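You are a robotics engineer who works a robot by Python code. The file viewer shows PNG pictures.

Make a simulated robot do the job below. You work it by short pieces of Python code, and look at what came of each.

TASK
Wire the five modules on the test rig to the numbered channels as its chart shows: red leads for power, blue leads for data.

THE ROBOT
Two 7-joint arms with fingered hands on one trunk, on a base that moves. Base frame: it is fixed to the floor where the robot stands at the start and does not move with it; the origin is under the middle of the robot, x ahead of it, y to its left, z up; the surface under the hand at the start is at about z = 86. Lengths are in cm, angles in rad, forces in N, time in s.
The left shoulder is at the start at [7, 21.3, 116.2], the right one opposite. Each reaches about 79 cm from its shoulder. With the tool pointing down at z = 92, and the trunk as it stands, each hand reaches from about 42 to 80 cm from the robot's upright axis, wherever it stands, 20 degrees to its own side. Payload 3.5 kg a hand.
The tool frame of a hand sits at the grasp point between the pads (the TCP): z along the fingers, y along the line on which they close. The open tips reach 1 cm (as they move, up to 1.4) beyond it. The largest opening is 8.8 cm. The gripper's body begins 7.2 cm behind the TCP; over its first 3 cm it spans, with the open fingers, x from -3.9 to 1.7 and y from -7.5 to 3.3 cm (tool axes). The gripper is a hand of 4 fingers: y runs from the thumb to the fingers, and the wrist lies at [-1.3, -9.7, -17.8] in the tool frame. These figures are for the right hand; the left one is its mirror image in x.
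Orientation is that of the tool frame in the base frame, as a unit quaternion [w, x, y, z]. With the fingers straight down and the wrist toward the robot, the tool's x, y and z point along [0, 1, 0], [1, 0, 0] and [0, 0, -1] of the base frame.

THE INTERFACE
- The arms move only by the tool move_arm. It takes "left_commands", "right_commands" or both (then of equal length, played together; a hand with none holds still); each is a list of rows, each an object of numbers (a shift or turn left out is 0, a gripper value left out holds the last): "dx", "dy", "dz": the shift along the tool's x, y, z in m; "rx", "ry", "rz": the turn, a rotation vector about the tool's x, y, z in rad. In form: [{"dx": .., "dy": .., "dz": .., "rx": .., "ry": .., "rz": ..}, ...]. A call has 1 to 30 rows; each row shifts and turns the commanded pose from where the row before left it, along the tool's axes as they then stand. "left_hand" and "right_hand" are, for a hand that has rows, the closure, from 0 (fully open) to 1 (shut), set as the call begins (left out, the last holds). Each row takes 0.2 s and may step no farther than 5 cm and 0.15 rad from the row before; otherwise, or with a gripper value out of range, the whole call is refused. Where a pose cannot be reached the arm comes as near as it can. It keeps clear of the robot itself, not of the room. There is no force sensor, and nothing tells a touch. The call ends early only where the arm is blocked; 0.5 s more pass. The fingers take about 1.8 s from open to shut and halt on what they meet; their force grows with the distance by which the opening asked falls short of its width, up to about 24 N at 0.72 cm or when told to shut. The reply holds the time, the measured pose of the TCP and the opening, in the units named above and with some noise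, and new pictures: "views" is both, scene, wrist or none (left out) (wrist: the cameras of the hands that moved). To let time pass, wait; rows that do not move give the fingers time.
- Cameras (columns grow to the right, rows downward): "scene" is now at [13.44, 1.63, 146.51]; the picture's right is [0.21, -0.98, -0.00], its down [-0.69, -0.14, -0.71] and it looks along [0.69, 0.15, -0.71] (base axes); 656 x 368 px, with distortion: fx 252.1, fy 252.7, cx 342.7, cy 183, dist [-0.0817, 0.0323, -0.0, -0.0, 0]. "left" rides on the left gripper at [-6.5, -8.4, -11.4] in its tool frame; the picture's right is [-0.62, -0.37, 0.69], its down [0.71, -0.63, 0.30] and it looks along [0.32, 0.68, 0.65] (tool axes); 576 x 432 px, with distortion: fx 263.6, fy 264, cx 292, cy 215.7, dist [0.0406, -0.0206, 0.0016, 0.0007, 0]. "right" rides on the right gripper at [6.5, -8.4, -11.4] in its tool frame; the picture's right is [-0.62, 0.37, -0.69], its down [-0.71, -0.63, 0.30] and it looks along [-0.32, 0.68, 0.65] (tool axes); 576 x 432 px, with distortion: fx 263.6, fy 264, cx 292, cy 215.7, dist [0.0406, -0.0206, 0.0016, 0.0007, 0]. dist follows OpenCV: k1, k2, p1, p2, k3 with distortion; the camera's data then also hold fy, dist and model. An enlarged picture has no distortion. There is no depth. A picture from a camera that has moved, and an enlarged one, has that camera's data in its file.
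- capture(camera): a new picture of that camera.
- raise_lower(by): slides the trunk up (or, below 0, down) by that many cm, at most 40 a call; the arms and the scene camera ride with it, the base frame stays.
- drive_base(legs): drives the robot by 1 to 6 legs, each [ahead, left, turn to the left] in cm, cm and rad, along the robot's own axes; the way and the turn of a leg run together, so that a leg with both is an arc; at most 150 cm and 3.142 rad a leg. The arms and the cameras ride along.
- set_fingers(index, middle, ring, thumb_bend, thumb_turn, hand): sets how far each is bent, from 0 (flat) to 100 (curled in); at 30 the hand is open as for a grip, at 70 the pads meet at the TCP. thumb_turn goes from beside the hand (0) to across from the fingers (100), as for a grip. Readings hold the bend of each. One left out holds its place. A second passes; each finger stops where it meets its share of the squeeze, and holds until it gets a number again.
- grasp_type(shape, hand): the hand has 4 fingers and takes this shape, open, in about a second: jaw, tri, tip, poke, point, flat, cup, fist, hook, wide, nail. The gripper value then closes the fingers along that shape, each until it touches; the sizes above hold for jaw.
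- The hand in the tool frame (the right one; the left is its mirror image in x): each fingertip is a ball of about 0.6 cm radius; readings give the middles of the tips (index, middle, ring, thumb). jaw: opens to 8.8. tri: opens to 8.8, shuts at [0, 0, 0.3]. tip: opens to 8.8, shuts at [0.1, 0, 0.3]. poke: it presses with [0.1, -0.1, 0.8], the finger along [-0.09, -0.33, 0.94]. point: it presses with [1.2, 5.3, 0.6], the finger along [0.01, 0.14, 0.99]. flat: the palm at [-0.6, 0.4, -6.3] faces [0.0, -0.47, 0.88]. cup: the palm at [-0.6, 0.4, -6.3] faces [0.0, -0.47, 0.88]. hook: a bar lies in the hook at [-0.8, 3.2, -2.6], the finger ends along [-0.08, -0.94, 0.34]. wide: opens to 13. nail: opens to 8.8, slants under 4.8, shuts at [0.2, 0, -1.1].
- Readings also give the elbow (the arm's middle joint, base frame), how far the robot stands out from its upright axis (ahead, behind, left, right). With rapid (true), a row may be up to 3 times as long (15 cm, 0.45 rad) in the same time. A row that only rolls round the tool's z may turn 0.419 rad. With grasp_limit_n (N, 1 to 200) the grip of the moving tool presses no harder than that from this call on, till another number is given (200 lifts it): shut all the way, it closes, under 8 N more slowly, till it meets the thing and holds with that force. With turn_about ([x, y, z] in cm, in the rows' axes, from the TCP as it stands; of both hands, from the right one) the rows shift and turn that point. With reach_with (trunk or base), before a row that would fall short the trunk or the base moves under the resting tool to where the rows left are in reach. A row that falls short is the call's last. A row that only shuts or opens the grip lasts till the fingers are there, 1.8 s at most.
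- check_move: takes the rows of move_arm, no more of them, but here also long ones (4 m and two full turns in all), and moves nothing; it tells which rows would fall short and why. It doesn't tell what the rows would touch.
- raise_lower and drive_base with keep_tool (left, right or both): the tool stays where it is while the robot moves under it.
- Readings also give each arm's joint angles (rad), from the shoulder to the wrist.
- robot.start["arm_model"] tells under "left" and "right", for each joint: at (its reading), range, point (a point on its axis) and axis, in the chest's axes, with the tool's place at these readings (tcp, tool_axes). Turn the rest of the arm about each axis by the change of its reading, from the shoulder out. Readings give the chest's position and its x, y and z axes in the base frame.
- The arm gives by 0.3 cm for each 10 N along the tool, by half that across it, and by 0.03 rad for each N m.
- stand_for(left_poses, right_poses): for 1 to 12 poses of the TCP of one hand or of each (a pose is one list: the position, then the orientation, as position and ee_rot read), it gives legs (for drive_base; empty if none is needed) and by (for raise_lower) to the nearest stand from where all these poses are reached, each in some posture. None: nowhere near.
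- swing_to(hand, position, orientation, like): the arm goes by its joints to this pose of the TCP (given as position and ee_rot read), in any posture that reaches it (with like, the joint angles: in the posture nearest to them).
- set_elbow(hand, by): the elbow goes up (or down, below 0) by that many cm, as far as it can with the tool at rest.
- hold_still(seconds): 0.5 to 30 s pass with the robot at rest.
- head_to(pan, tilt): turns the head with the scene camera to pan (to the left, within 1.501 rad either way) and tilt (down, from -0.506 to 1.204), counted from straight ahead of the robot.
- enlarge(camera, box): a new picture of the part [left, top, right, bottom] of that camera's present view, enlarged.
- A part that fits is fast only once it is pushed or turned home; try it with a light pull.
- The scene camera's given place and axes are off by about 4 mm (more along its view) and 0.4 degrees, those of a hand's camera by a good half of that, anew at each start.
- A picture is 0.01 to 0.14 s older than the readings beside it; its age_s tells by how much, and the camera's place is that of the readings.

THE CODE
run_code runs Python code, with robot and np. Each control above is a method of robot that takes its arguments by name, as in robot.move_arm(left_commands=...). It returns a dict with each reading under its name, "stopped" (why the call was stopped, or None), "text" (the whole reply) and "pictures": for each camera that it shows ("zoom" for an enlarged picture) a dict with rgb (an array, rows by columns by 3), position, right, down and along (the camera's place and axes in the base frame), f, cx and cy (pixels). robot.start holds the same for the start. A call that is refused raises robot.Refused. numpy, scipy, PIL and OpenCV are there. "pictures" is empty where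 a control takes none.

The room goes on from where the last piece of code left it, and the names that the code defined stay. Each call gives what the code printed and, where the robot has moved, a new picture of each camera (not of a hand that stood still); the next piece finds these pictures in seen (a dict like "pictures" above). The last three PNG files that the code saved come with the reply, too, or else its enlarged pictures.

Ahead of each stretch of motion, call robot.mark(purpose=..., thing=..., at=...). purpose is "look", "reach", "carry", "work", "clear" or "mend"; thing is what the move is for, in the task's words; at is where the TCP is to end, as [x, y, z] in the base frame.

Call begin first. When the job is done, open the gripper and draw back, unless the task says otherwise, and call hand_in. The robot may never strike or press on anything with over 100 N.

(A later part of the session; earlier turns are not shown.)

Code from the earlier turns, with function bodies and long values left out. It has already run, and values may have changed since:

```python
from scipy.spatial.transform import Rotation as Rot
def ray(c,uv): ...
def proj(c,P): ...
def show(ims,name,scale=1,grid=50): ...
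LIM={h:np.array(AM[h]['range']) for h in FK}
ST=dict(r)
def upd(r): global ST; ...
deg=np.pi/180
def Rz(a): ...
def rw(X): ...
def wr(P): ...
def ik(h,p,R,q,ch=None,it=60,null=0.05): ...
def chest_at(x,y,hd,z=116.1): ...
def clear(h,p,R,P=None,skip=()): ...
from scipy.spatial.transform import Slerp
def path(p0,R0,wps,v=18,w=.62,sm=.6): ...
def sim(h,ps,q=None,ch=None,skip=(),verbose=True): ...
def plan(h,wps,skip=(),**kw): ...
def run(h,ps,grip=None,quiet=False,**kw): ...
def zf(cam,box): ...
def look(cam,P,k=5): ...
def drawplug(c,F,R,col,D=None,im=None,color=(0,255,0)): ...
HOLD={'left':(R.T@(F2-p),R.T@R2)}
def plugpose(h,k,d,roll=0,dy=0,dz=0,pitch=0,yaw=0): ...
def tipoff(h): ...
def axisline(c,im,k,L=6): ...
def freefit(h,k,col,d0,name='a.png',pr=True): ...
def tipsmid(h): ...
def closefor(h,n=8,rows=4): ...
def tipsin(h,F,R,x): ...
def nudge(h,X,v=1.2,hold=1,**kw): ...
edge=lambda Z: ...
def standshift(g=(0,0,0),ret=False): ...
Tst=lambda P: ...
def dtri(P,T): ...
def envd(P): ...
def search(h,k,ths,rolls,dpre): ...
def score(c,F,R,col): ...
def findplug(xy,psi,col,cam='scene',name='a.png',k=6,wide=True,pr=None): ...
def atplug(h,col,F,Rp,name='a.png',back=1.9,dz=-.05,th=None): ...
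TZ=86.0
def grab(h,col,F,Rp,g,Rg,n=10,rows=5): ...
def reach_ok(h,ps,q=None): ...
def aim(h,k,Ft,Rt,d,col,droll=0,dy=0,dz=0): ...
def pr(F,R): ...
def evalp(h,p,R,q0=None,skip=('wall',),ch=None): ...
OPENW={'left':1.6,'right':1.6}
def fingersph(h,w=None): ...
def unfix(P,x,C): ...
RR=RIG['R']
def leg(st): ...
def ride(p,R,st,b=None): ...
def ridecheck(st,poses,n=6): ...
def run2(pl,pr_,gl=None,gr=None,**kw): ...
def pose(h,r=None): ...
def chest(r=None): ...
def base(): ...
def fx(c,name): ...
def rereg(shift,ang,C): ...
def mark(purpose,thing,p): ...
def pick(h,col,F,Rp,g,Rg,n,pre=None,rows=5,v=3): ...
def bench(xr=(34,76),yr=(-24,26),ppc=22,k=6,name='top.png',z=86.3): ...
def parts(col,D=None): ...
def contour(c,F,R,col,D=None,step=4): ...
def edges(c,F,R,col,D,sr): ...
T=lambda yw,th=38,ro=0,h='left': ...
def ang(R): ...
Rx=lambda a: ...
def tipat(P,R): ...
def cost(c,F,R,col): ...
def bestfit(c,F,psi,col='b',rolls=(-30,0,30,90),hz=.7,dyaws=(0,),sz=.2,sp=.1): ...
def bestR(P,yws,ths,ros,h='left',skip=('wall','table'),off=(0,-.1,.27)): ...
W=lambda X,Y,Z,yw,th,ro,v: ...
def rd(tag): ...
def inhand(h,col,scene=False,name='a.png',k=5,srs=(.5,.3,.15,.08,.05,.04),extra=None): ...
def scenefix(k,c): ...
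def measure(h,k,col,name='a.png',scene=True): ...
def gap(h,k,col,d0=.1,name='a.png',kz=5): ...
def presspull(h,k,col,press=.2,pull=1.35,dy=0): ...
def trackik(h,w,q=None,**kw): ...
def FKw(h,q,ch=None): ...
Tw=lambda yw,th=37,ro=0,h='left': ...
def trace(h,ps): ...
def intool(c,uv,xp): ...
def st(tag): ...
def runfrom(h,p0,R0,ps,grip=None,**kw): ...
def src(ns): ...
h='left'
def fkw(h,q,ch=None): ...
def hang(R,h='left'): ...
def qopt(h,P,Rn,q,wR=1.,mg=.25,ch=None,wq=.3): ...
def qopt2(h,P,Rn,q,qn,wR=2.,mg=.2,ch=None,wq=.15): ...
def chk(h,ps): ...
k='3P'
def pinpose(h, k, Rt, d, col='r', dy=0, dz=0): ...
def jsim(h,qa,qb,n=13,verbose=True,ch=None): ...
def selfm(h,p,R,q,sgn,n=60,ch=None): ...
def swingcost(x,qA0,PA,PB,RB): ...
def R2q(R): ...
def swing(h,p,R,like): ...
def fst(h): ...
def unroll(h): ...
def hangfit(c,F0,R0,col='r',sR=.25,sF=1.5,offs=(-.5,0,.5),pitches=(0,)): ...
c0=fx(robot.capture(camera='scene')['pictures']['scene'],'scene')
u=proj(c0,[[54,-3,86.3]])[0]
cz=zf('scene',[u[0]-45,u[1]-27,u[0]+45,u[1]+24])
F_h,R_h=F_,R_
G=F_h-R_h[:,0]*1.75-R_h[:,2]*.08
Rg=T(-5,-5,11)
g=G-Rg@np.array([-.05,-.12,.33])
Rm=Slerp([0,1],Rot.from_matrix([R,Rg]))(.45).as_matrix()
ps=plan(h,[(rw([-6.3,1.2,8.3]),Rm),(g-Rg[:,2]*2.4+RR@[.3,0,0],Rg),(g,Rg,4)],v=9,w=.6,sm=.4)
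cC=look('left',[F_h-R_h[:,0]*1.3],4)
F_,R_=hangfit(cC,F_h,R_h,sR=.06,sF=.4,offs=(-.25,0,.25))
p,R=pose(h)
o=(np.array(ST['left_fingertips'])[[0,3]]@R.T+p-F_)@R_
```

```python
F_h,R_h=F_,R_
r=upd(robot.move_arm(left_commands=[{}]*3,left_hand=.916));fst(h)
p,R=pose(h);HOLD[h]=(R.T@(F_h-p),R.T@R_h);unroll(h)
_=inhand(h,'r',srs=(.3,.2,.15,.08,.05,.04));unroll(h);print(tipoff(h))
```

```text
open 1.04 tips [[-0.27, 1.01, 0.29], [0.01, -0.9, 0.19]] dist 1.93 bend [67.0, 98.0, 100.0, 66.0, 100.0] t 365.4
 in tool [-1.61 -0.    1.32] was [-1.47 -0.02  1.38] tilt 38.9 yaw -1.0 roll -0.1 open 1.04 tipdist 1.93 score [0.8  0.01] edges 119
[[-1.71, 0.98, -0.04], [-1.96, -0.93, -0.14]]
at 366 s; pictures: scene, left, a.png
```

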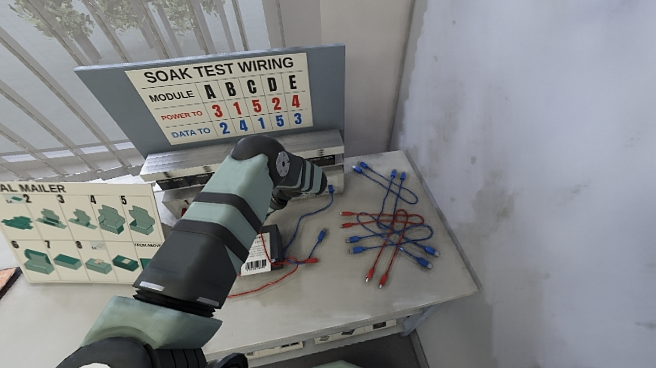

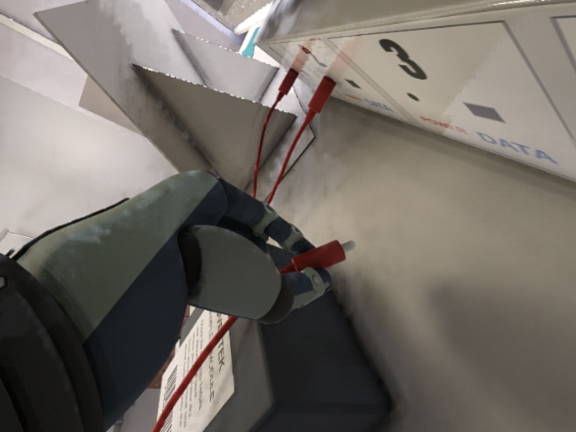

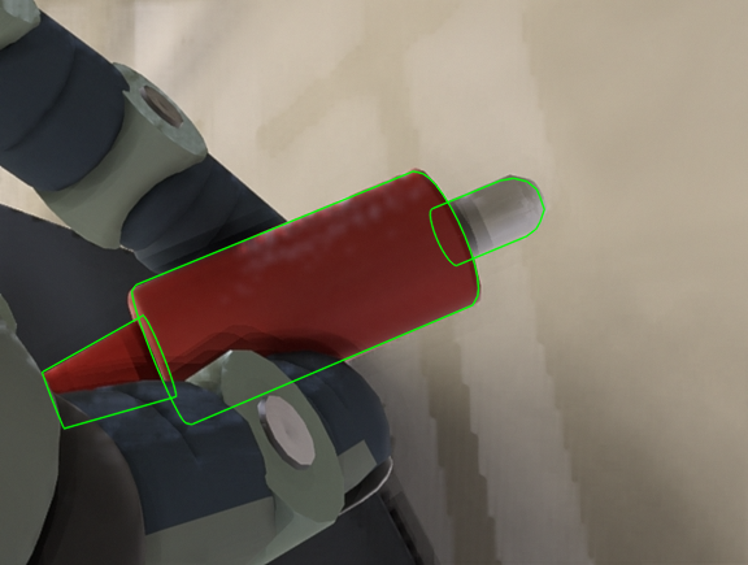

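```python
OPENW['left']=1.3
pg,Rt=plugpose(h,k,2.0,roll=-2*deg,pitch=-1*deg);print(hang(Rt))
p,R=pose(h);mid_=(p+pg)/2+[0,0,1.2];Rm=Slerp([0,1],Rot.from_matrix([R,Rt]))(.55).as_matrix()
mark('carry','red lead plug to channel 3 POWER',pg)
ps=path(p,R,[(mid_,Rm),(pg,Rt)],v=5,w=.5);sim(h,ps);run(h,ps);fst(h);Ft,Rt_=measure(h,k,'r',scene=False)
```

```text
yaw 7 th 38 roll -2
sim rows 11 err 0.00 margin 0.32 q [1.78 0.23 0.15 1.56 0.98 0.16 2.08] elbow [ 52.  -2. 130.] {'rig': (1.1, 36, 0), 'board': (19.1, 32, 7), 'table': (4.6, 46, 10), 'wall': (40.1, 49, 0), 'box': (0.6, 46, 0)}
t 368.2 left [71.56  7.44 91.13] err [ 0.05  0.01 -0.02] [0.  0.  0.4] open 0.87 q [1.77 0.3  0.24 1.56 1.06 0.22 2.03] chest z 127.22
 open 0.87 tips [[-0.16, 0.69, 0.19], [0.03, -0.64, 0.1]] dist 1.35 bend [70.0, 99.0, 100.0, 67.0, 100.0] t 368.2
 in tool [-1.84  0.08  1.58] was [-1.61 -0.    1.32] tilt 38.9 yaw 0.0 roll -0.0 open 0.87 tipdist 1.35 score [0.03 0.09] edges 0
 hand front [-1.55  0.24  0.02] tip [-0.58  0.25  0.  ] yaw 0.7 pitch -1.0 roll -1.8 tips [[-2.18, 0.62, 0.02], [-2.38, -0.72, -0.02]]
at 368 s; pictures: scene, left, a.png
```

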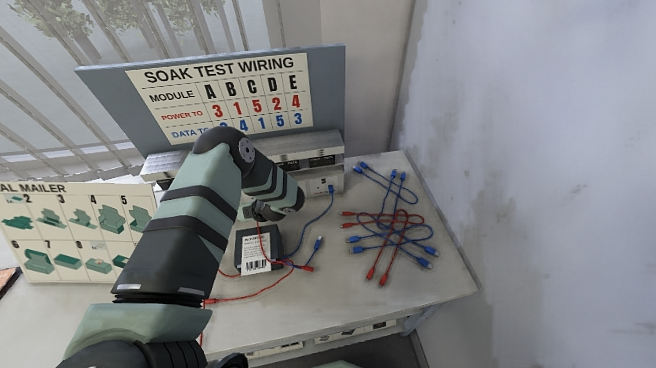

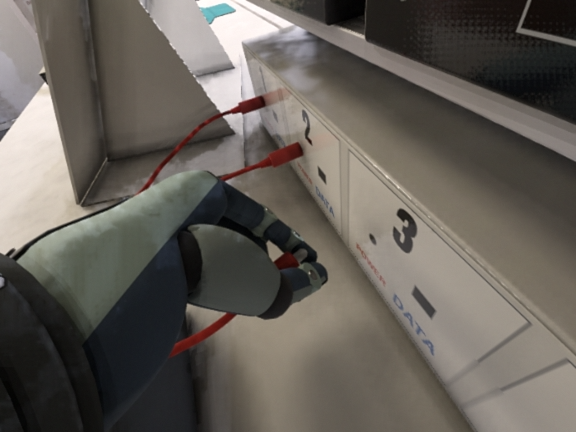

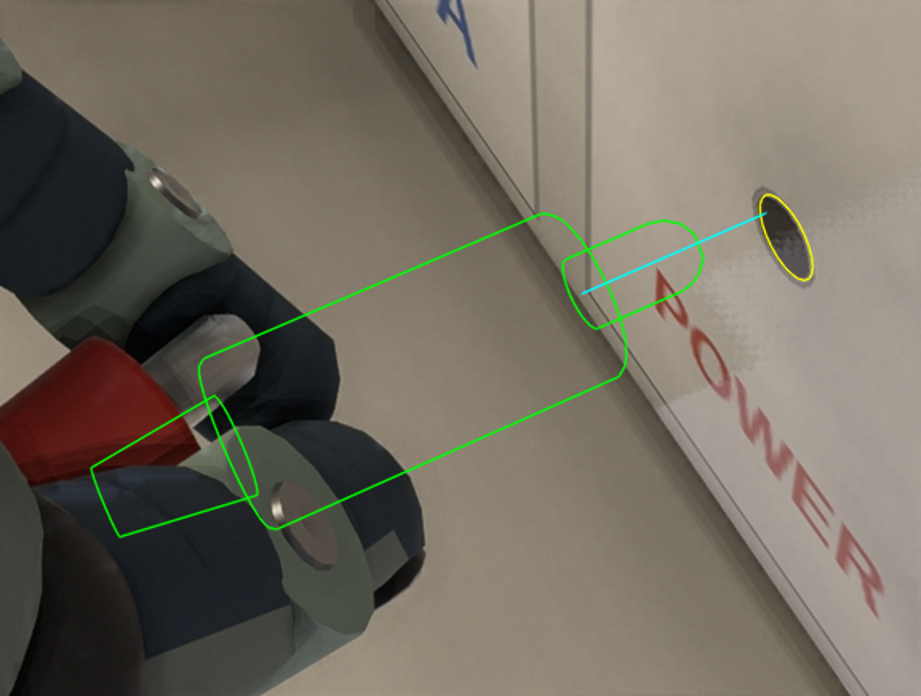

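```python
cz=zf('scene',[u[0]-55,u[1]-40,u[0]+54,u[1]+21]);show([cz],'a.png',scale=2.2,grid=50)
cF=zf('left',[150,215,350,365]);show([cF],'b.png',scale=1.8,grid=50)
```

```text
at 368 s; pictures: a.png, b.png
```

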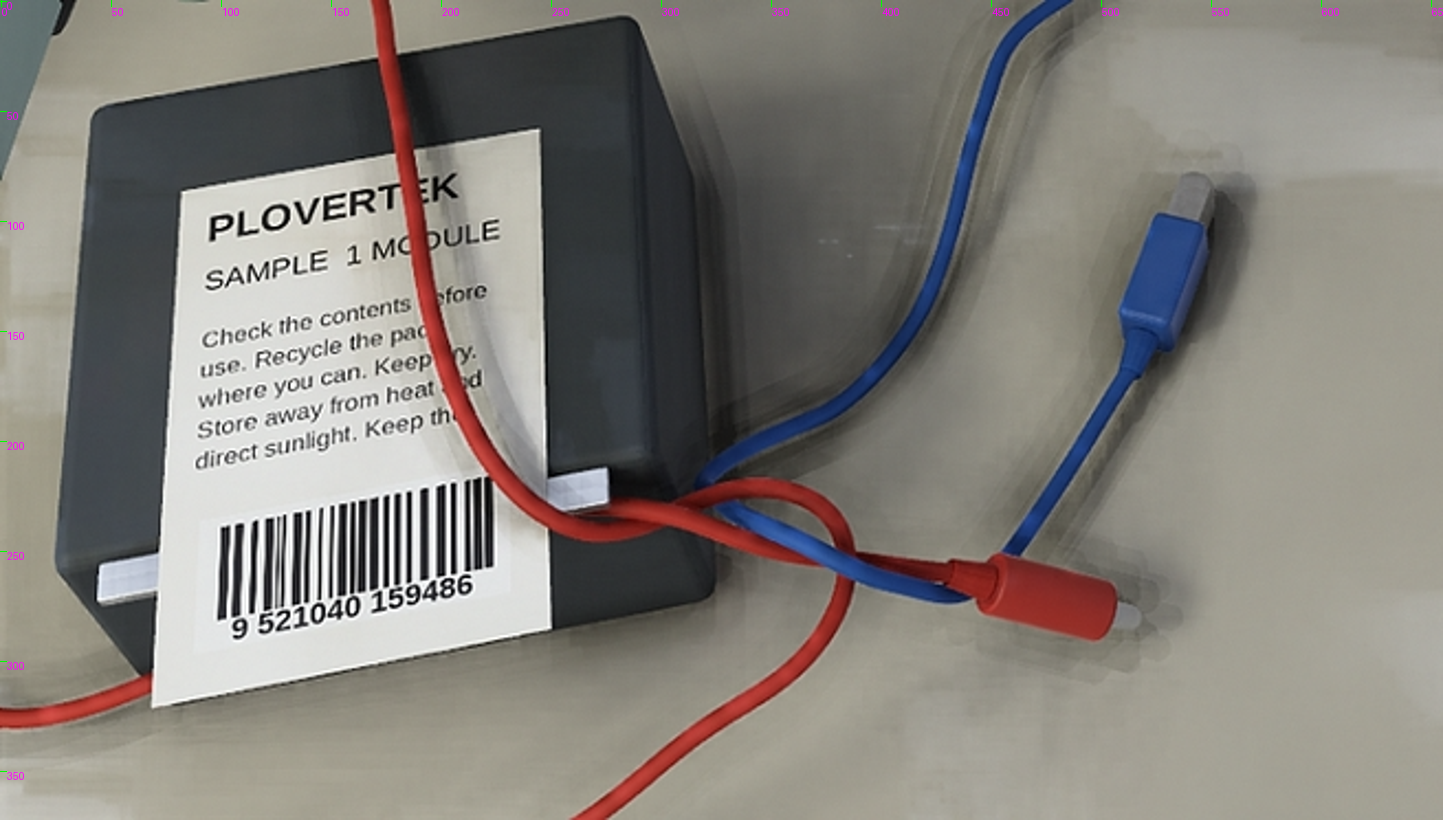

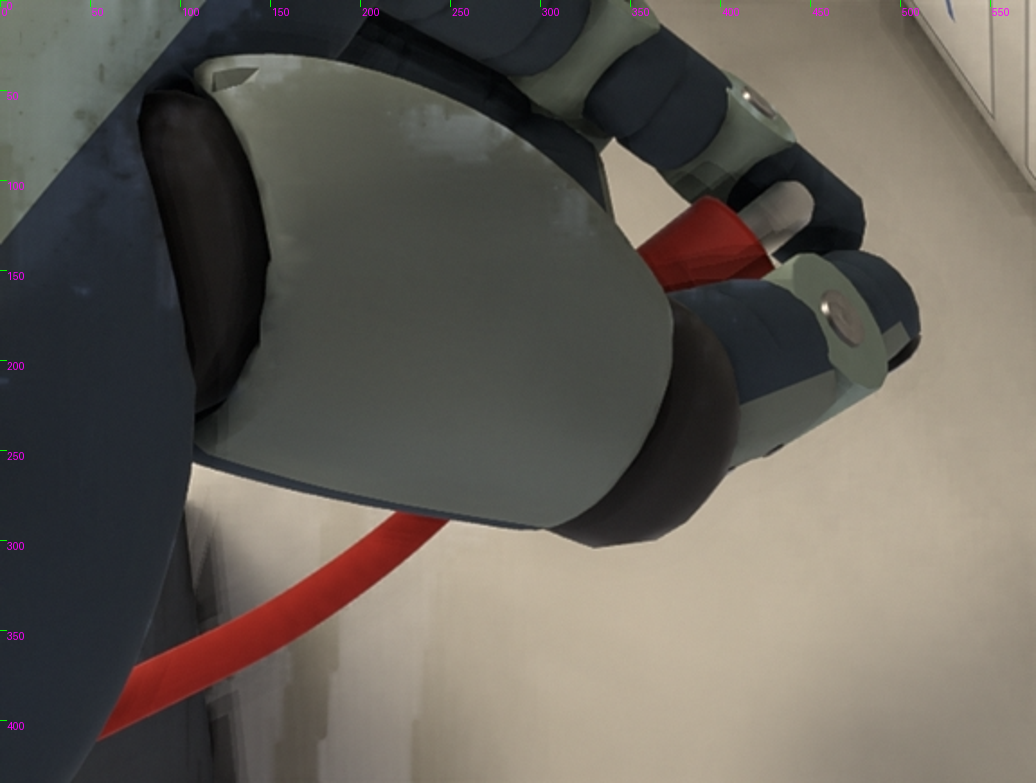

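```python
W_=[(rw([-7,1.3,9.5]),T(0,38,0),8),(rw([-13,-3,15.5]),T(3,36,0)),(rw([-24,-10.5,16]),T(22,32,0)),(rw([-31,-5,11]),T(55,28,-10)),(rw([-31,4,6.5]),T(75,25,-18)),(rw([-28.5,10.5,3.2]),T(78,22,-18),9)]
ps=plan(h,W_,v=13,w=.6);trace(h,ps)
```

```text
sim rows 29 err 8.93 margin 0.01 q [ 1.81  1.03  0.63  2.09  1.27 -0.01  2.99] elbow [ 49.  19. 129.] {'rig': (3.9, 36, 0), 'board': (11.6, 36, 28), 'table': (2.9, 46, 27), 'wall': (32.4, 49, 13), 'box': (0.8, 44, 24)}
check: left hand would fall short: row 18, 19, 20, 21, 22 (row 18: joint 5, 7 at its end (1 is at the shoulder); short by 1.4 cm and 0.087 rad; another posture of the arm reaches the last pose; with reach_with the robot looks for a place from which the rows are in reach)
left fingertips at the last pose, as now bent (base frame): [[45.7, 13.5, 88.8], [45.1, 10.9, 93.3], [45.0, 9.4, 93.3], [46.9, 13.2, 89.3]]
0.41/4 0.40/4 0.38/4 0.36/4 0.34/4 0.32/4 0.31/4 0.30/4 0.29/4 0.28/4 0.28/4 0.27/4 0.26/4 0.25/4 0.21/6 0.09/6 0.01/6 0.01/6 0.01/6 0.01/6 0.01/6 0.01/6 0.01/6 0.01/6 0.01/6 0.01/6 0.01/6 0.01/6 0.01/6
at 368 s; pictures: scene
```

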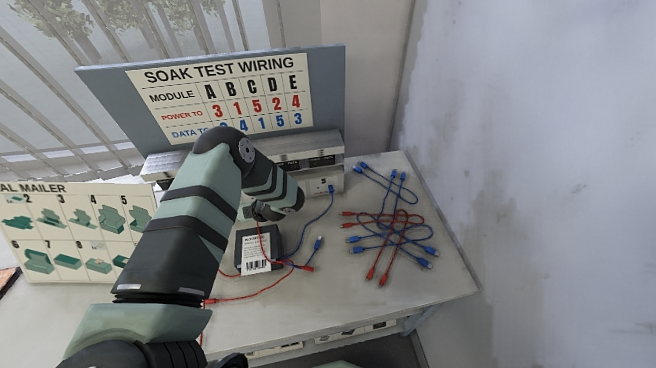

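```python
W_=[(rw([-7,1.3,9.5]),T(0,38,0),8),(rw([-13,-3,15.5]),T(3,36,0)),(rw([-24,-10.5,16]),T(12,30,0)),(rw([-31,-5,11.5]),T(28,24,0)),(rw([-31.3,4,7.5]),T(42,20,0)),(rw([-29,10.3,3.4]),T(48,20,0),9)]
ps=plan(h,W_,v=13,w=.6);trace(h,ps)
```

```text
sim rows 28 err 0.00 margin 0.08 q [ 1.87  0.51  0.24  2.08  0.98 -0.2   2.71] elbow [ 53.   6. 132.] {'rig': (3.9, 36, 0), 'board': (14.0, 40, 27), 'table': (3.5, 43, 27), 'wall': (33.8, 49, 13), 'box': (0.7, 35, 24)}
check: every row is in reach
left fingertips at the last pose, as now bent (base frame): [[45.4, 13.5, 89.3], [44.8, 10.9, 93.7], [44.0, 9.7, 93.7], [46.4, 12.6, 89.3]]
0.41/4 0.40/4 0.38/4 0.36/4 0.34/4 0.32/4 0.31/4 0.30/4 0.29/4 0.29/4 0.29/4 0.29/4 0.28/4 0.28/4 0.29/4 0.24/6 0.17/6 0.10/6 0.08/6 0.08/6 0.10/6 0.12/6 0.16/6 0.20/6 0.23/6 0.27/6 0.29/6 0.29/6
at 368 s; pictures: scene
```

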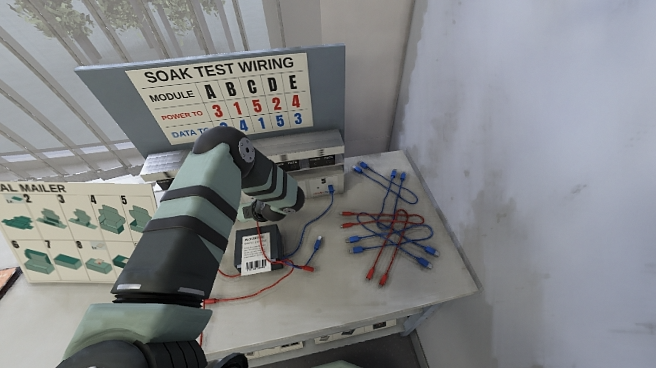

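```python
mark('mend','lay the red lead back in front of the box to free the tangle',rw([-25,13.5,3]))
p,R=pose(h);ps=path(p,R,W_[:4],v=13,w=.6);run(h,ps);fst(h)
cs=bench((35,72),(-22,22),ppc=24,k=6)
```

```text
t 372.5 left [45.41 -2.44 97.53] err [-0.04 -0.12 -0.06] [ 0.2  0.2 -0.2] open 0.85 q [ 2.02  0.06  0.64  2.21  1.14 -0.46  2.92] chest z 127.36
 open 0.85 tips [[-0.12, 0.99, 0.32], [-0.01, -1.02, 0.18]] dist 2.02 bend [66.0, 93.0, 95.0, 66.0, 100.0] t 372.5
at 372 s; pictures: scene, left, top.png
```

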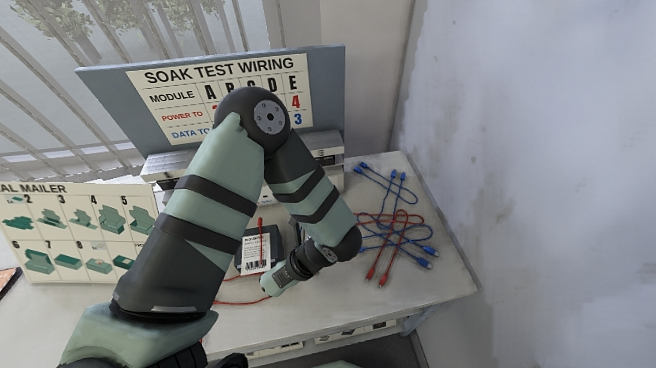

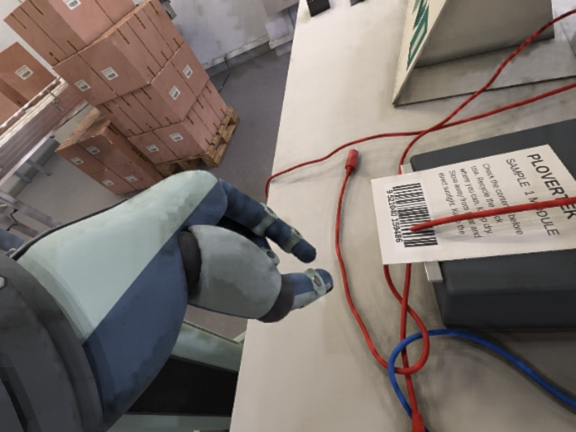

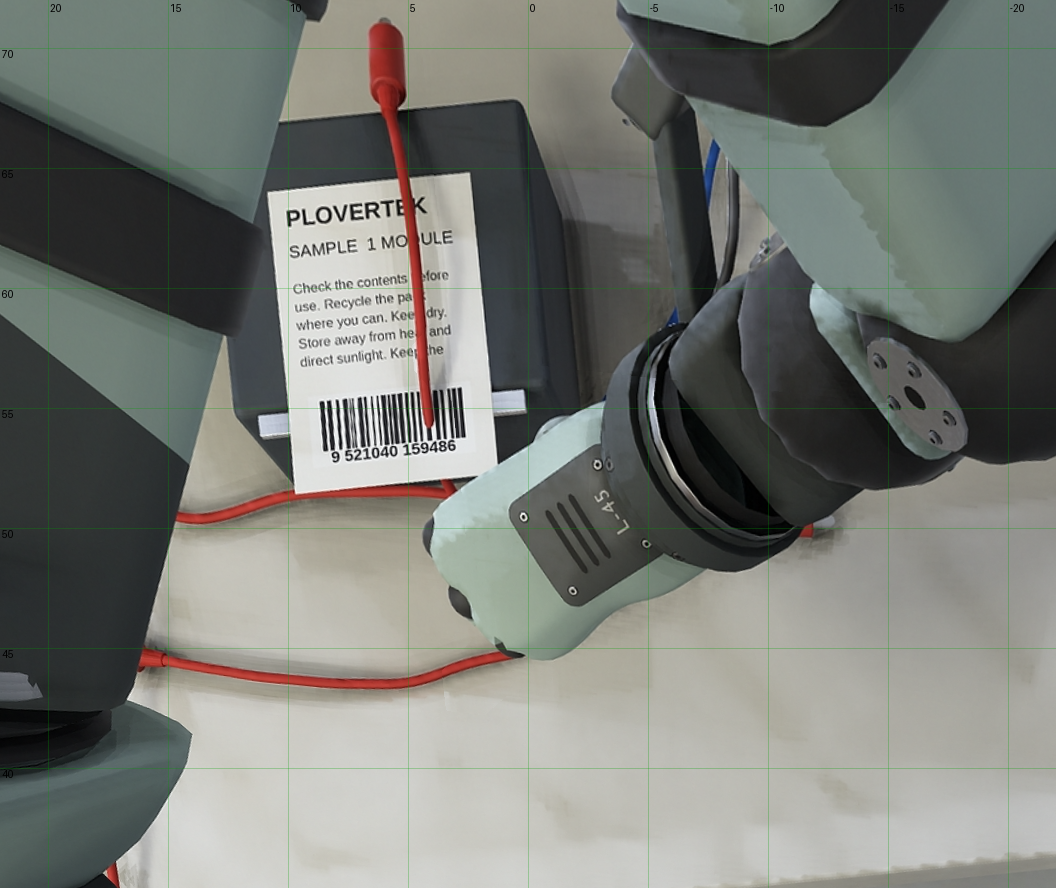

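```python
cz=zf('left',[300,250,540,430]);show([cz],'a.png',scale=2.2,grid=50)
cS=look('scene',[rw([-12,0,7.5])],6);show([cS],'b.png',scale=1.5,grid=50)
```

```text
at 372 s; pictures: a.png, b.png
```

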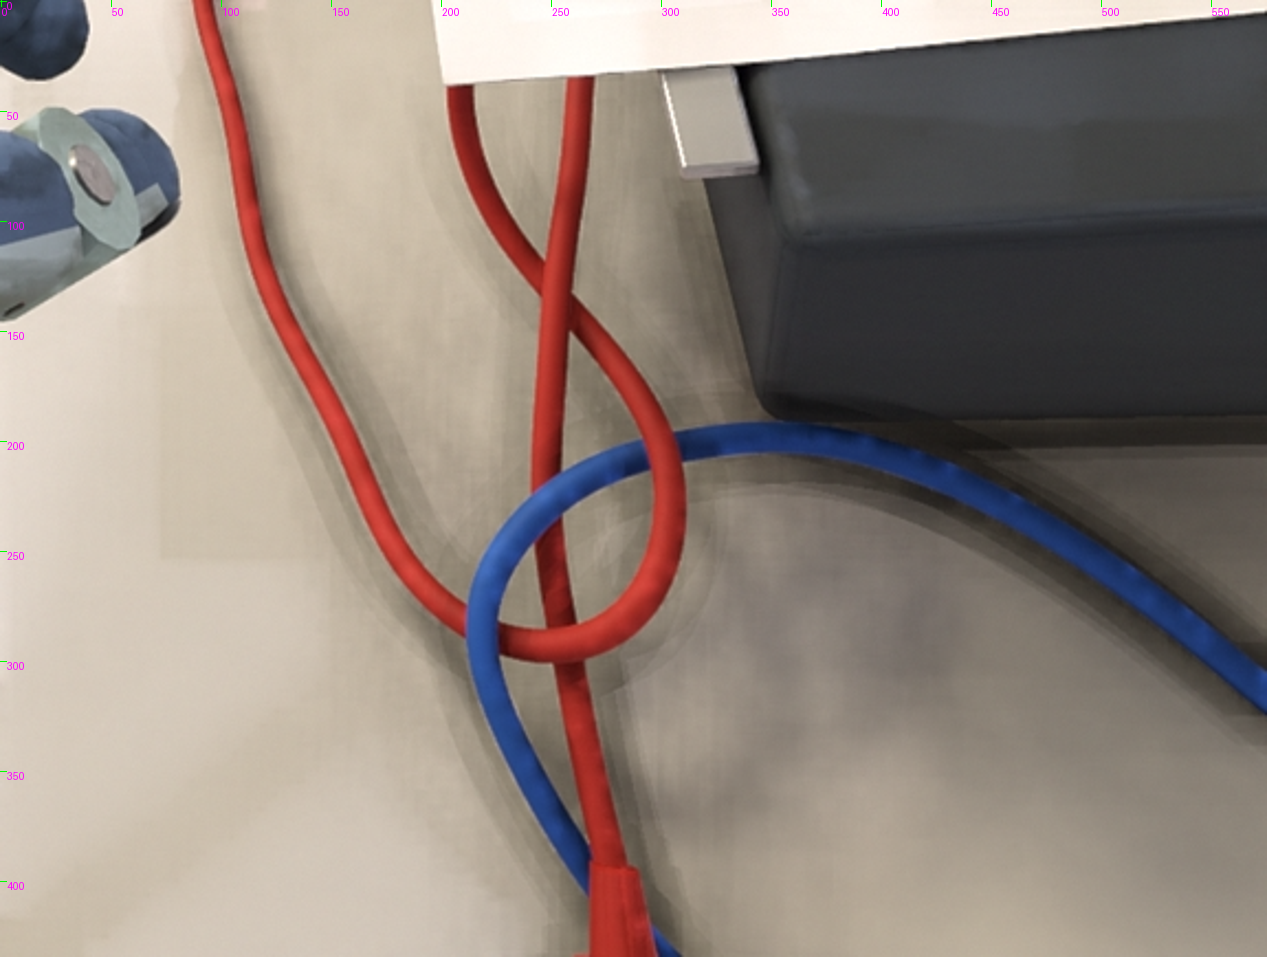

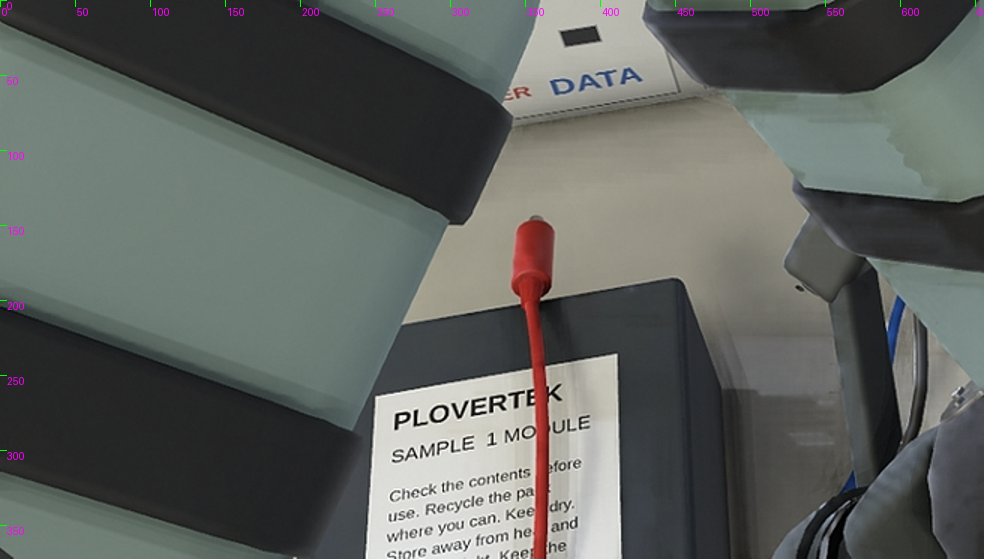

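```python
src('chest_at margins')
def reach(h,st,poses,z=127.2,qs=None):
    ch=chest_at(*st,z);o=[]
    qs=qs or ([np.array([1.8,.25,.15,1.6,.95,0,2.0]),np.array([1.6,.8,.6,1.9,.3,-.3,1.5]),np.array([1.9,0,-.2,1.9,.9,-.5,2.6])] if h=='left' else [np.array([1.8,.25,.15,1.6,.95,0,2.0])*SG])
    for nm,(P_,R_) in poses.items():
        b=-1
        for q_ in qs:
            q,e,_=ik(h,np.array(P_,float),R_,q_,ch,it=50,null=.15)
            if e<.1 and q[5]*(1 if h=='left' else SG[5])<1.0: b=max(b,np.minimum(q-LIM[h][:,0],LIM[h][:,1]-q).min())
        o.append('%s %.2f'%(nm,b))
    print(st,z,' | '.join(o))
SG=np.ones(7)
PO={'R2b':(rw([-11,.5,7.5]),T(3,12)),'lay':((48.8,15,87),Tw(70,15)),'B1b':((60,-13,87),Tw(-25,15)),'layB':((48,7,87.5),Tw(70,15)),'R2a':((44.5,16.5,87),Tw(98,15)),'R2a30':((44.5,16.5,87),Tw(98,30)),'hi':((55,2,112),Tw(30,25)),'3P':(rw([-2,2.1,5]),T(0,33))}
for st in ((8.2,-13.5,-.416),(8,-10,-.2),(8,-8,0),(8,-5,.1),(8,-8,.2),(8,-3,.25)):
    for z in (127.2,120): reach('left',st,PO,z)
```

```text
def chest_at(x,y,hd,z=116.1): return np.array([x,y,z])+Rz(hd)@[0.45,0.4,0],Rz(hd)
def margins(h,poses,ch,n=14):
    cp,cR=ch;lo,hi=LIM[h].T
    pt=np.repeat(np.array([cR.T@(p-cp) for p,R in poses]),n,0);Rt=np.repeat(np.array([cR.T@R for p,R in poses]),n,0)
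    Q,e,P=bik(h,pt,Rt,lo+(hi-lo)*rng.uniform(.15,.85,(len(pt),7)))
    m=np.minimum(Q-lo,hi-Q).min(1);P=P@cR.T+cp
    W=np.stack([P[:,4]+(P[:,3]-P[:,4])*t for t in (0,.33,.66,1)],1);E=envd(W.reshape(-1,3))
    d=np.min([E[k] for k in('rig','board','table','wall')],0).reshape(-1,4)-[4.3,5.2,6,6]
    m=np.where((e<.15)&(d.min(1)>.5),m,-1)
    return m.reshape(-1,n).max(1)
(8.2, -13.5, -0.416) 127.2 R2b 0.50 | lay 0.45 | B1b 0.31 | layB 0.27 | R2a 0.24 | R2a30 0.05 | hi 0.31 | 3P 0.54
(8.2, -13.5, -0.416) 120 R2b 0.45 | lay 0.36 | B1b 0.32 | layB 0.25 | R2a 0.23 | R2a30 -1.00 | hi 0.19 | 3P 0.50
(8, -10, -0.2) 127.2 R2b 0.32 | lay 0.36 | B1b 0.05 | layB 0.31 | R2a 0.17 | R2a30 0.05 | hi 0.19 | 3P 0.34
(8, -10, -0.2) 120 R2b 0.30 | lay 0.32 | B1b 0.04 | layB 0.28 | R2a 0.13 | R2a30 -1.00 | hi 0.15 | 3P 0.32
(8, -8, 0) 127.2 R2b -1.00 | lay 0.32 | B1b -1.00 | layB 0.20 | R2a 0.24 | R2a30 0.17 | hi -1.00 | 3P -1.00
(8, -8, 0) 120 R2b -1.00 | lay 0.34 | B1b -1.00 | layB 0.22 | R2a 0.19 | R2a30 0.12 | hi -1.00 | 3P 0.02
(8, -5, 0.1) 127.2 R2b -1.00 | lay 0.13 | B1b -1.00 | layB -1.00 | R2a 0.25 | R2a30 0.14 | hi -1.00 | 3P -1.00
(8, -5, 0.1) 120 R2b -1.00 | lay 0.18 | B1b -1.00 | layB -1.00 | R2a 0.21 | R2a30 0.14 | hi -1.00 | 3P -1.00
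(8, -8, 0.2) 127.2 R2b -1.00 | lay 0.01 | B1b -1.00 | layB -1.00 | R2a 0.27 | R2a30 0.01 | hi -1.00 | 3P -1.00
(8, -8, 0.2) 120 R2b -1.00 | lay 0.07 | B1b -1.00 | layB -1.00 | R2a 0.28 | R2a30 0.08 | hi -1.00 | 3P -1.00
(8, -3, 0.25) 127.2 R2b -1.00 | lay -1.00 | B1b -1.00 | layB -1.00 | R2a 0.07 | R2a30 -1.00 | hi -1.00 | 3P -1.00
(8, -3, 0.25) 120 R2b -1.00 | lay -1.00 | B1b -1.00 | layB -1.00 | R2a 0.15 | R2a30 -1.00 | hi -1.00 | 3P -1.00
at 372 s; pictures: none, as the robot has not moved
```

```python
o,d=ray(cS,(357,148));t=(6.9+86.09-o[2])/d[2];F0=o+d*t;print(wr(F0))
R0=RR@Rz(0*deg)@Rot.from_euler('y',15*deg).as_matrix()
F_h,R_h=hangfit(cS,F0,R0,sR=.25,sF=.5,offs=(-.3,0,.3))
G=F_h-R_h[:,0]*1.7;Rg=T(0,3);g=G-Rg@np.array([-.05,-.12,.33]);OPENW['left']=2.6
p,R=pose(h)
ps=plan(h,[(rw([-22,-2,14]),T(14,14)),(g+[-1,0,4.5],Rg),(g+[0,0,2.2],Rg,6)],v=16);trace(h,ps);print(clear(h,g,Rg))
show([drawplug(cS,F_h,R_h,'r')],'a.png',scale=1.3,grid=0)
```

```text
[-9.651 -0.932  6.9  ]
  35 [-9.87 -0.8   6.51] yaw 2.2 pitch -19.4 roll 0.6
  34 [-9.87 -0.79  6.5 ] yaw 2.3 pitch -19.4 roll 0.7
  33 [-9.87 -0.79  6.5 ] yaw 2.4 pitch -19.6 roll 0.7
sim rows 12 err 0.00 margin 0.11 q [ 2.02  0.18  0.12  1.62  0.91 -0.47  1.61] elbow [ 50.  -3. 137.] {'rig': (3.1, 36, 10), 'board': (18.6, 41, 7), 'table': (9.8, 43, 11), 'wall': (37.5, 49, 0), 'box': (2.8, 43, 10)}
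check: every row is in reach
left fingertips at the last pose, as now bent (base frame): [[64.5, 5.0, 95.4], [63.6, 3.6, 99.7], [62.2, 3.1, 100.2], [64.6, 3.0, 95.5]]
0.11/6 0.19/6 0.34/3 0.37/4 0.40/4 0.43/4 0.47/4 0.51/4 0.53/4 0.55/4 0.55/4 0.56/4
{'rig': (3.1, 36), 'board': (19.6, 41), 'table': (7.6, 43), 'wall': (47.6, 0), 'box': (1.1, 45)}
at 372 s; pictures: scene, a.png
```

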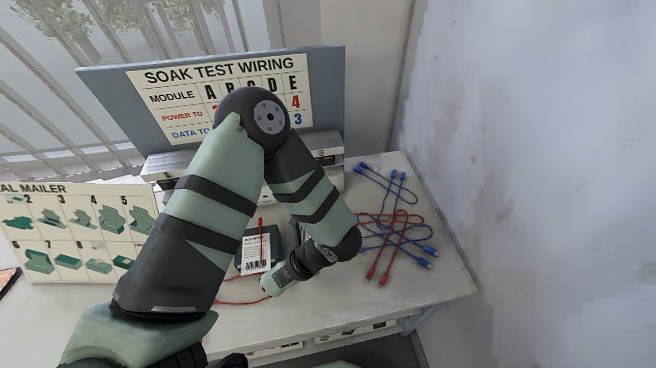

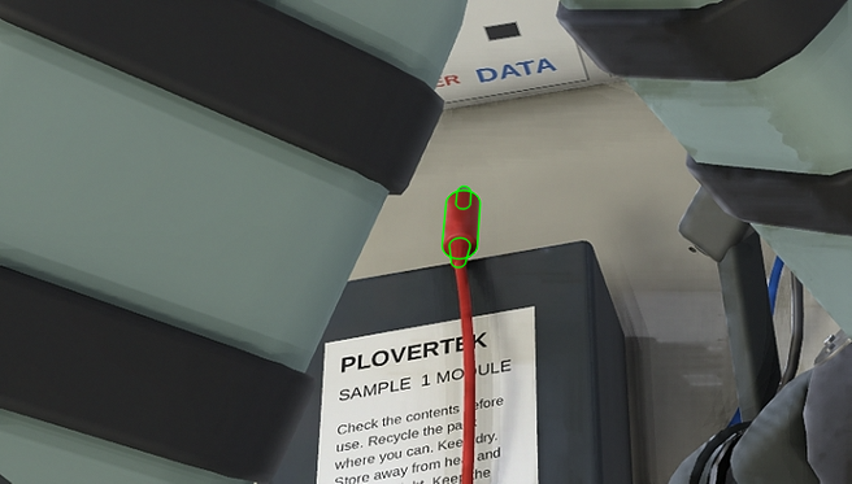

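```python
Rg=T(0,-1);g=G-Rg@np.array([-.05,-.12,.33])
mark('mend','take the red plug off the box to free the tangle',g)
p,R=pose(h);run(h,path(p,R,[(rw([-22,-2,14]),T(14,12)),(g+[-1,0,4.5],Rg),(g+[0,0,2.2],Rg,6)],v=16),grip=.70)
cC=look('left',[F_h-R_h[:,0]*1.3],4);F_,R_=hangfit([cC,cC,cS],F_h,R_h,sR=.12,sF=.6,offs=(-.3,0,.3))
def tipsrel(h,F,Rw,verbose=True):
    p,R=pose(h);ft=np.array(ST[h+'_fingertips'])[[0,3]]@R.T+p;a=Rw[:,0];y=R[:,1]-a*(a@R[:,1]);y/=np.linalg.norm(y);y*=np.sign(y@Rw[:,1]);B=np.array([a,y,np.cross(a,y)]).T
    o=(ft-F)@B
    if verbose: print(' tips vs plug',o.round(2).tolist(),'mid',o.mean(0).round(2))
    return o
tipsrel(h,F_,R_);show([drawplug(cC,F_,R_,'r')],'a.png',scale=1.3,grid=0)
```

```text
t 375.1 left [64.56  4.09 95.69] err [ 0.16  0.2  -0.01] [-0.5  0.1 -0.2] open 2.59 q [ 2.    0.23  0.18  1.55  1.02 -0.51  1.48] chest z 127.23
  165 [-10.16  -1.02   6.91] yaw 1.9 pitch -19.2 roll 0.6
  164 [-10.14  -1.05   6.96] yaw 1.8 pitch -19.0 roll 0.5
  159 [-10.14  -1.06   6.97] yaw 2.8 pitch -20.5 roll 0.9
 tips vs plug [[-1.77, 2.42, 1.98], [-1.9, -1.3, 1.99]] mid [-1.83  0.56  1.99]
at 375 s; pictures: scene, left, a.png
```

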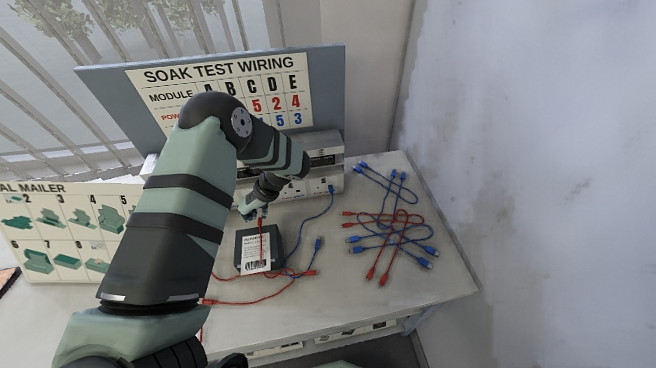

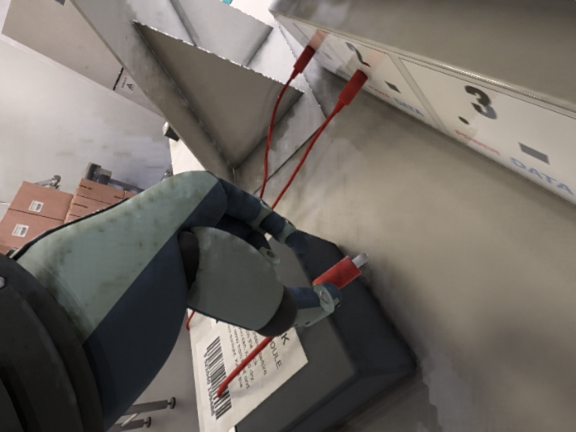

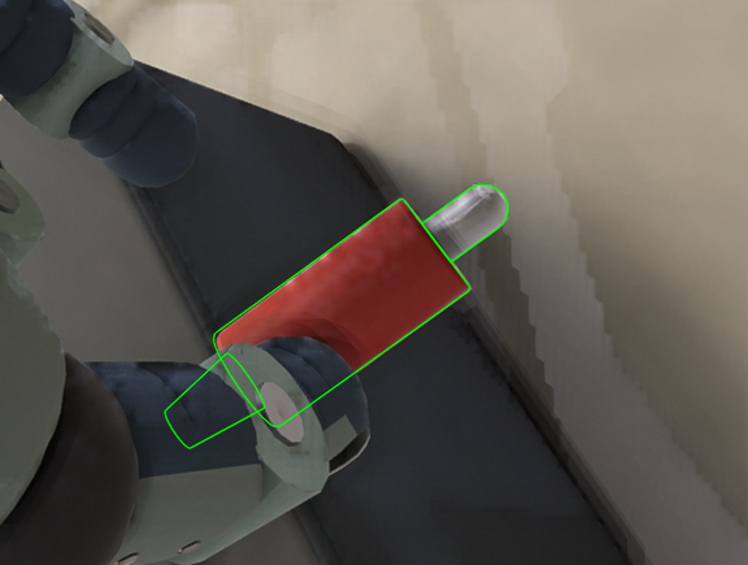

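```python
F_h,R_h=F_,R_;G=F_h-R_h[:,0]*1.55-R_h[:,2]*.03;Rg=T(2,-1);g=G-Rg@np.array([-.05,-.12,.33]);print(clear(h,g,Rg))
p,R=pose(h);run(h,path(p,R,[(g+[0,0,1.0],Rg),(g,Rg)],v=3.5,sm=.2));tipsrel(h,F_h,R_h)
closefor(h,5,5);fst(h)
p,R=pose(h);HOLD[h]=(R.T@(F_h-p),R.T@R_h);unroll(h)
_=inhand(h,'r',srs=(.3,.2,.15,.08,.05,.04));unroll(h);print(tipoff(h))
```

```text
{'rig': (2.0, 36), 'board': (19.7, 41), 'table': (7.9, 43), 'wall': (47.3, 0), 'box': (1.3, 40)}
t 376.3 left [64.25  3.67 93.88] err [-0.01  0.01  0.07] [ 0.3 -0.3  0.1] open 2.59 q [ 1.95  0.23  0.2   1.52  1.   -0.51  1.53] chest z 127.23
 tips vs plug [[-1.56, 2.0, 0.17], [-1.61, -1.72, 0.18]] mid [-1.58  0.14  0.17]
t 378.3 open 0.83 [-0.04  1.01  0.33  0.04 -1.13  0.17]
 open 0.83 tips [[-0.04, 1.01, 0.33], [0.04, -1.13, 0.17]] dist 2.15 bend [66.0, 98.0, 99.0, 66.0, 100.0] t 378.3
 in tool [-1.54 -0.14  1.  ] was [-1.53 -0.11  0.87] tilt 22.8 yaw 0.0 roll -0.1 open 0.83 tipdist 2.15 score [0.59 0.  ] edges 84
[[-1.64, 1.15, 0.03], [-1.78, -0.99, 0.15]]
at 378 s; pictures: scene, left, a.png
```

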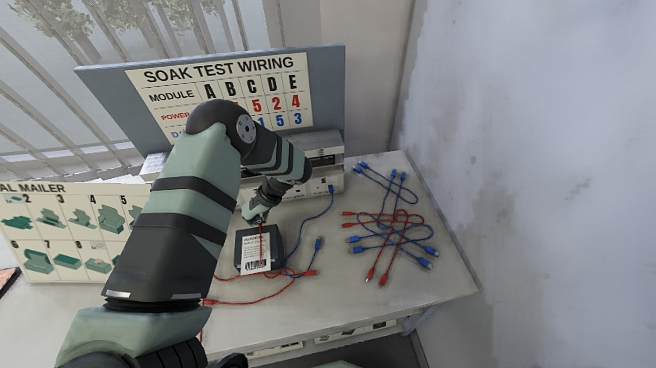

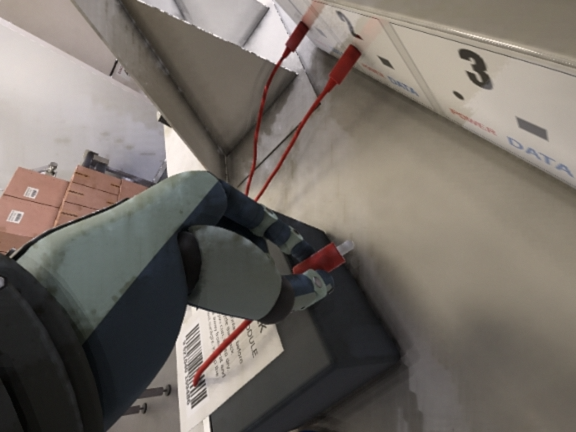

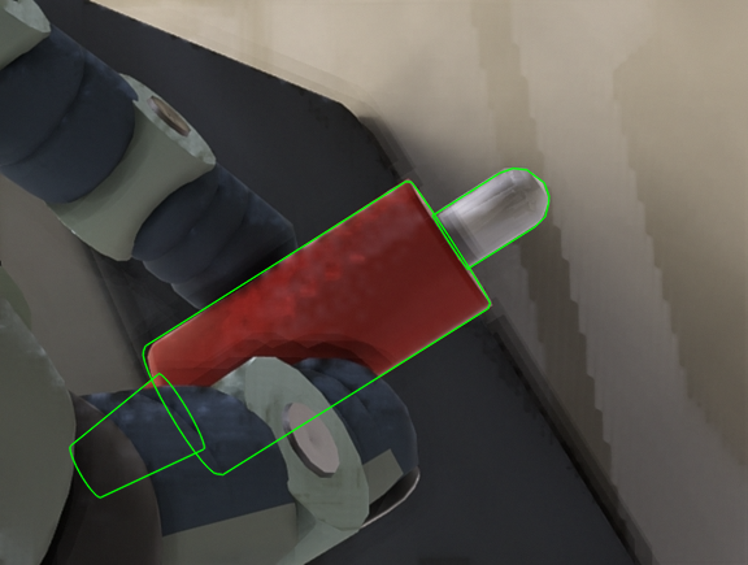

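```python
OPENW['left']=1.3;Rl=Tw(68,22);pl_=np.array([48.6,14.6,TZ+.95])-Rl@np.array([0,-.1,.27])
W_=[(rw([-13.5,-1,10.5]),T(5,4),8),(rw([-19,-1,15.5]),T(25,8)),(rw([-25.5,2,15]),T(45,12)),(rw([-27,8,8.5]),T(60,18)),(pl_+[0,0,2],Rl),(pl_,Rl,5)]
ps=plan(h,W_,v=13,w=.6);trace(h,ps)
```

```text
sim rows 19 err 0.00 margin 0.29 q [ 1.79  0.58  0.26  1.82  1.   -0.37  2.7 ] elbow [ 53.   7. 130.] {'rig': (2.2, 36, 0), 'board': (11.1, 36, 16), 'table': (1.2, 43, 18), 'wall': (42.8, 49, 4), 'box': (-0.4, 30, 18)}
check: every row is in reach
left fingertips at the last pose, as now bent (base frame): [[47.5, 14.9, 87.0], [47.7, 12.1, 91.2], [47.4, 10.6, 91.3], [49.4, 14.0, 87.0]]
0.48/4 0.48/4 0.47/4 0.45/4 0.42/4 0.40/4 0.40/4 0.40/4 0.41/4 0.43/4 0.39/6 0.34/6 0.30/6 0.29/6 0.29/6 0.29/6 0.30/6 0.30/6 0.31/6
at 378 s; pictures: scene
```

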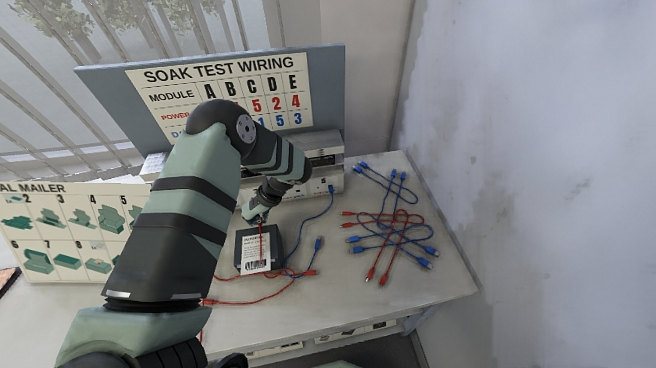

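```python
pl_=np.array([48.7,16.6,TZ+.95])-Rl@np.array([0,-.1,.27])
W_=[(rw([-13.5,-1,10.5]),T(5,4),8),(rw([-19,-1,15.5]),T(25,8)),(rw([-25.5,3,15]),T(45,12)),(rw([-27,10,8.5]),T(60,18)),(pl_+[0,0,2],Rl),(pl_+[0,0,.3],Rl,5)]
mark('mend','lay the red plug in front of the box, clear of the tangle',pl_)
p,R=pose(h);ps=path(p,R,W_,v=13,w=.6);sim(h,ps);run(h,ps);fst(h)
_=inhand(h,'r',srs=(.3,.2,.15,.08,.05,.04));unroll(h);print(tipoff(h))
```

```text
sim rows 19 err 0.00 margin 0.33 q [ 1.81  0.61  0.21  1.82  0.98 -0.36  2.65] elbow [ 52.   9. 130.] {'rig': (2.2, 36, 0), 'board': (9.1, 36, 16), 'table': (1.5, 43, 18), 'wall': (42.8, 49, 4), 'box': (0.5, 30, 17)}
t 382.5 left [48.47 16.48 87.59] err [-0.1  -0.06  0.09] [-0.2  0.3 -0. ] open 0.02 q [ 1.82  0.65  0.24  1.83  1.01 -0.34  2.64] chest z 127.25
 open 0.02 tips [[-0.12, 0.48, 0.33], [0.0, -0.46, 0.21]] dist 0.96 bend [70.0, 100.0, 100.0, 70.0, 100.0] t 382.5
 in tool [-1.54  0.17  1.13] was [-1.54 -0.14  1.  ] tilt 28.8 yaw 4.2 roll 0.7 open 0.02 tipdist 0.96 score [0.08 0.14] edges 3
[[-1.6, 0.43, 0.01], [-1.83, -0.5, 0.06]]
at 382 s; pictures: scene, left, a.png
```

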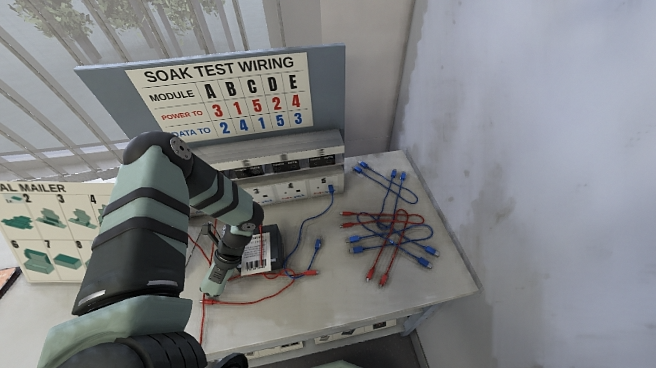

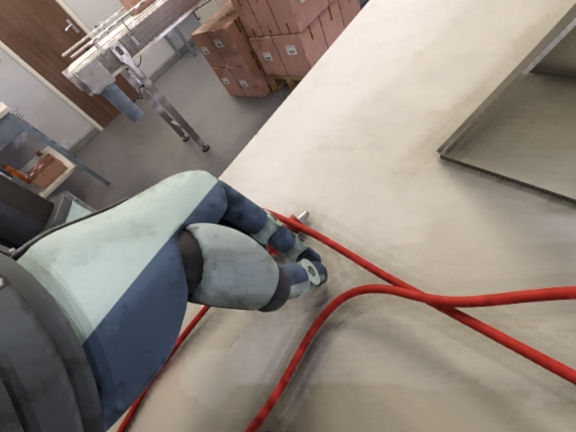

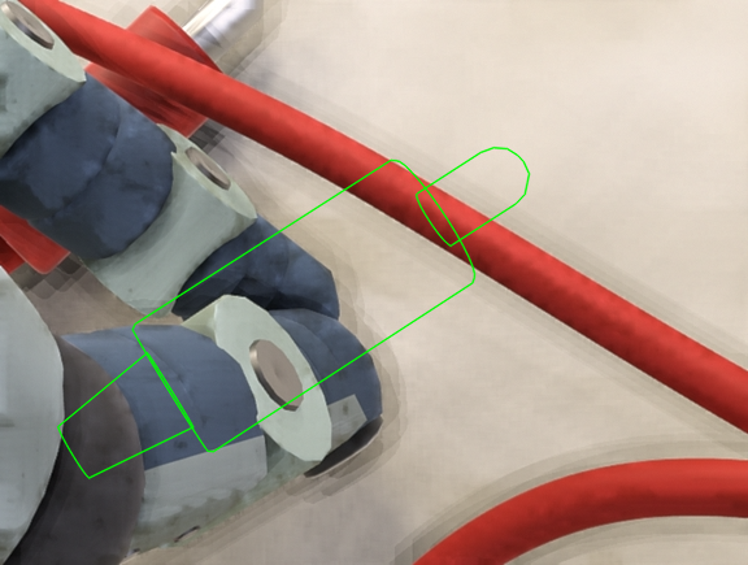

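```python
cS=look('scene',[rw([-14,0,7.5])],5);show([cS],'b.png',scale=1.6,grid=50)
cF=zf('left',[235,215,365,312]);show([cF],'a.png',scale=1.8,grid=0)
```

```text
at 382 s; pictures: b.png, a.png
```

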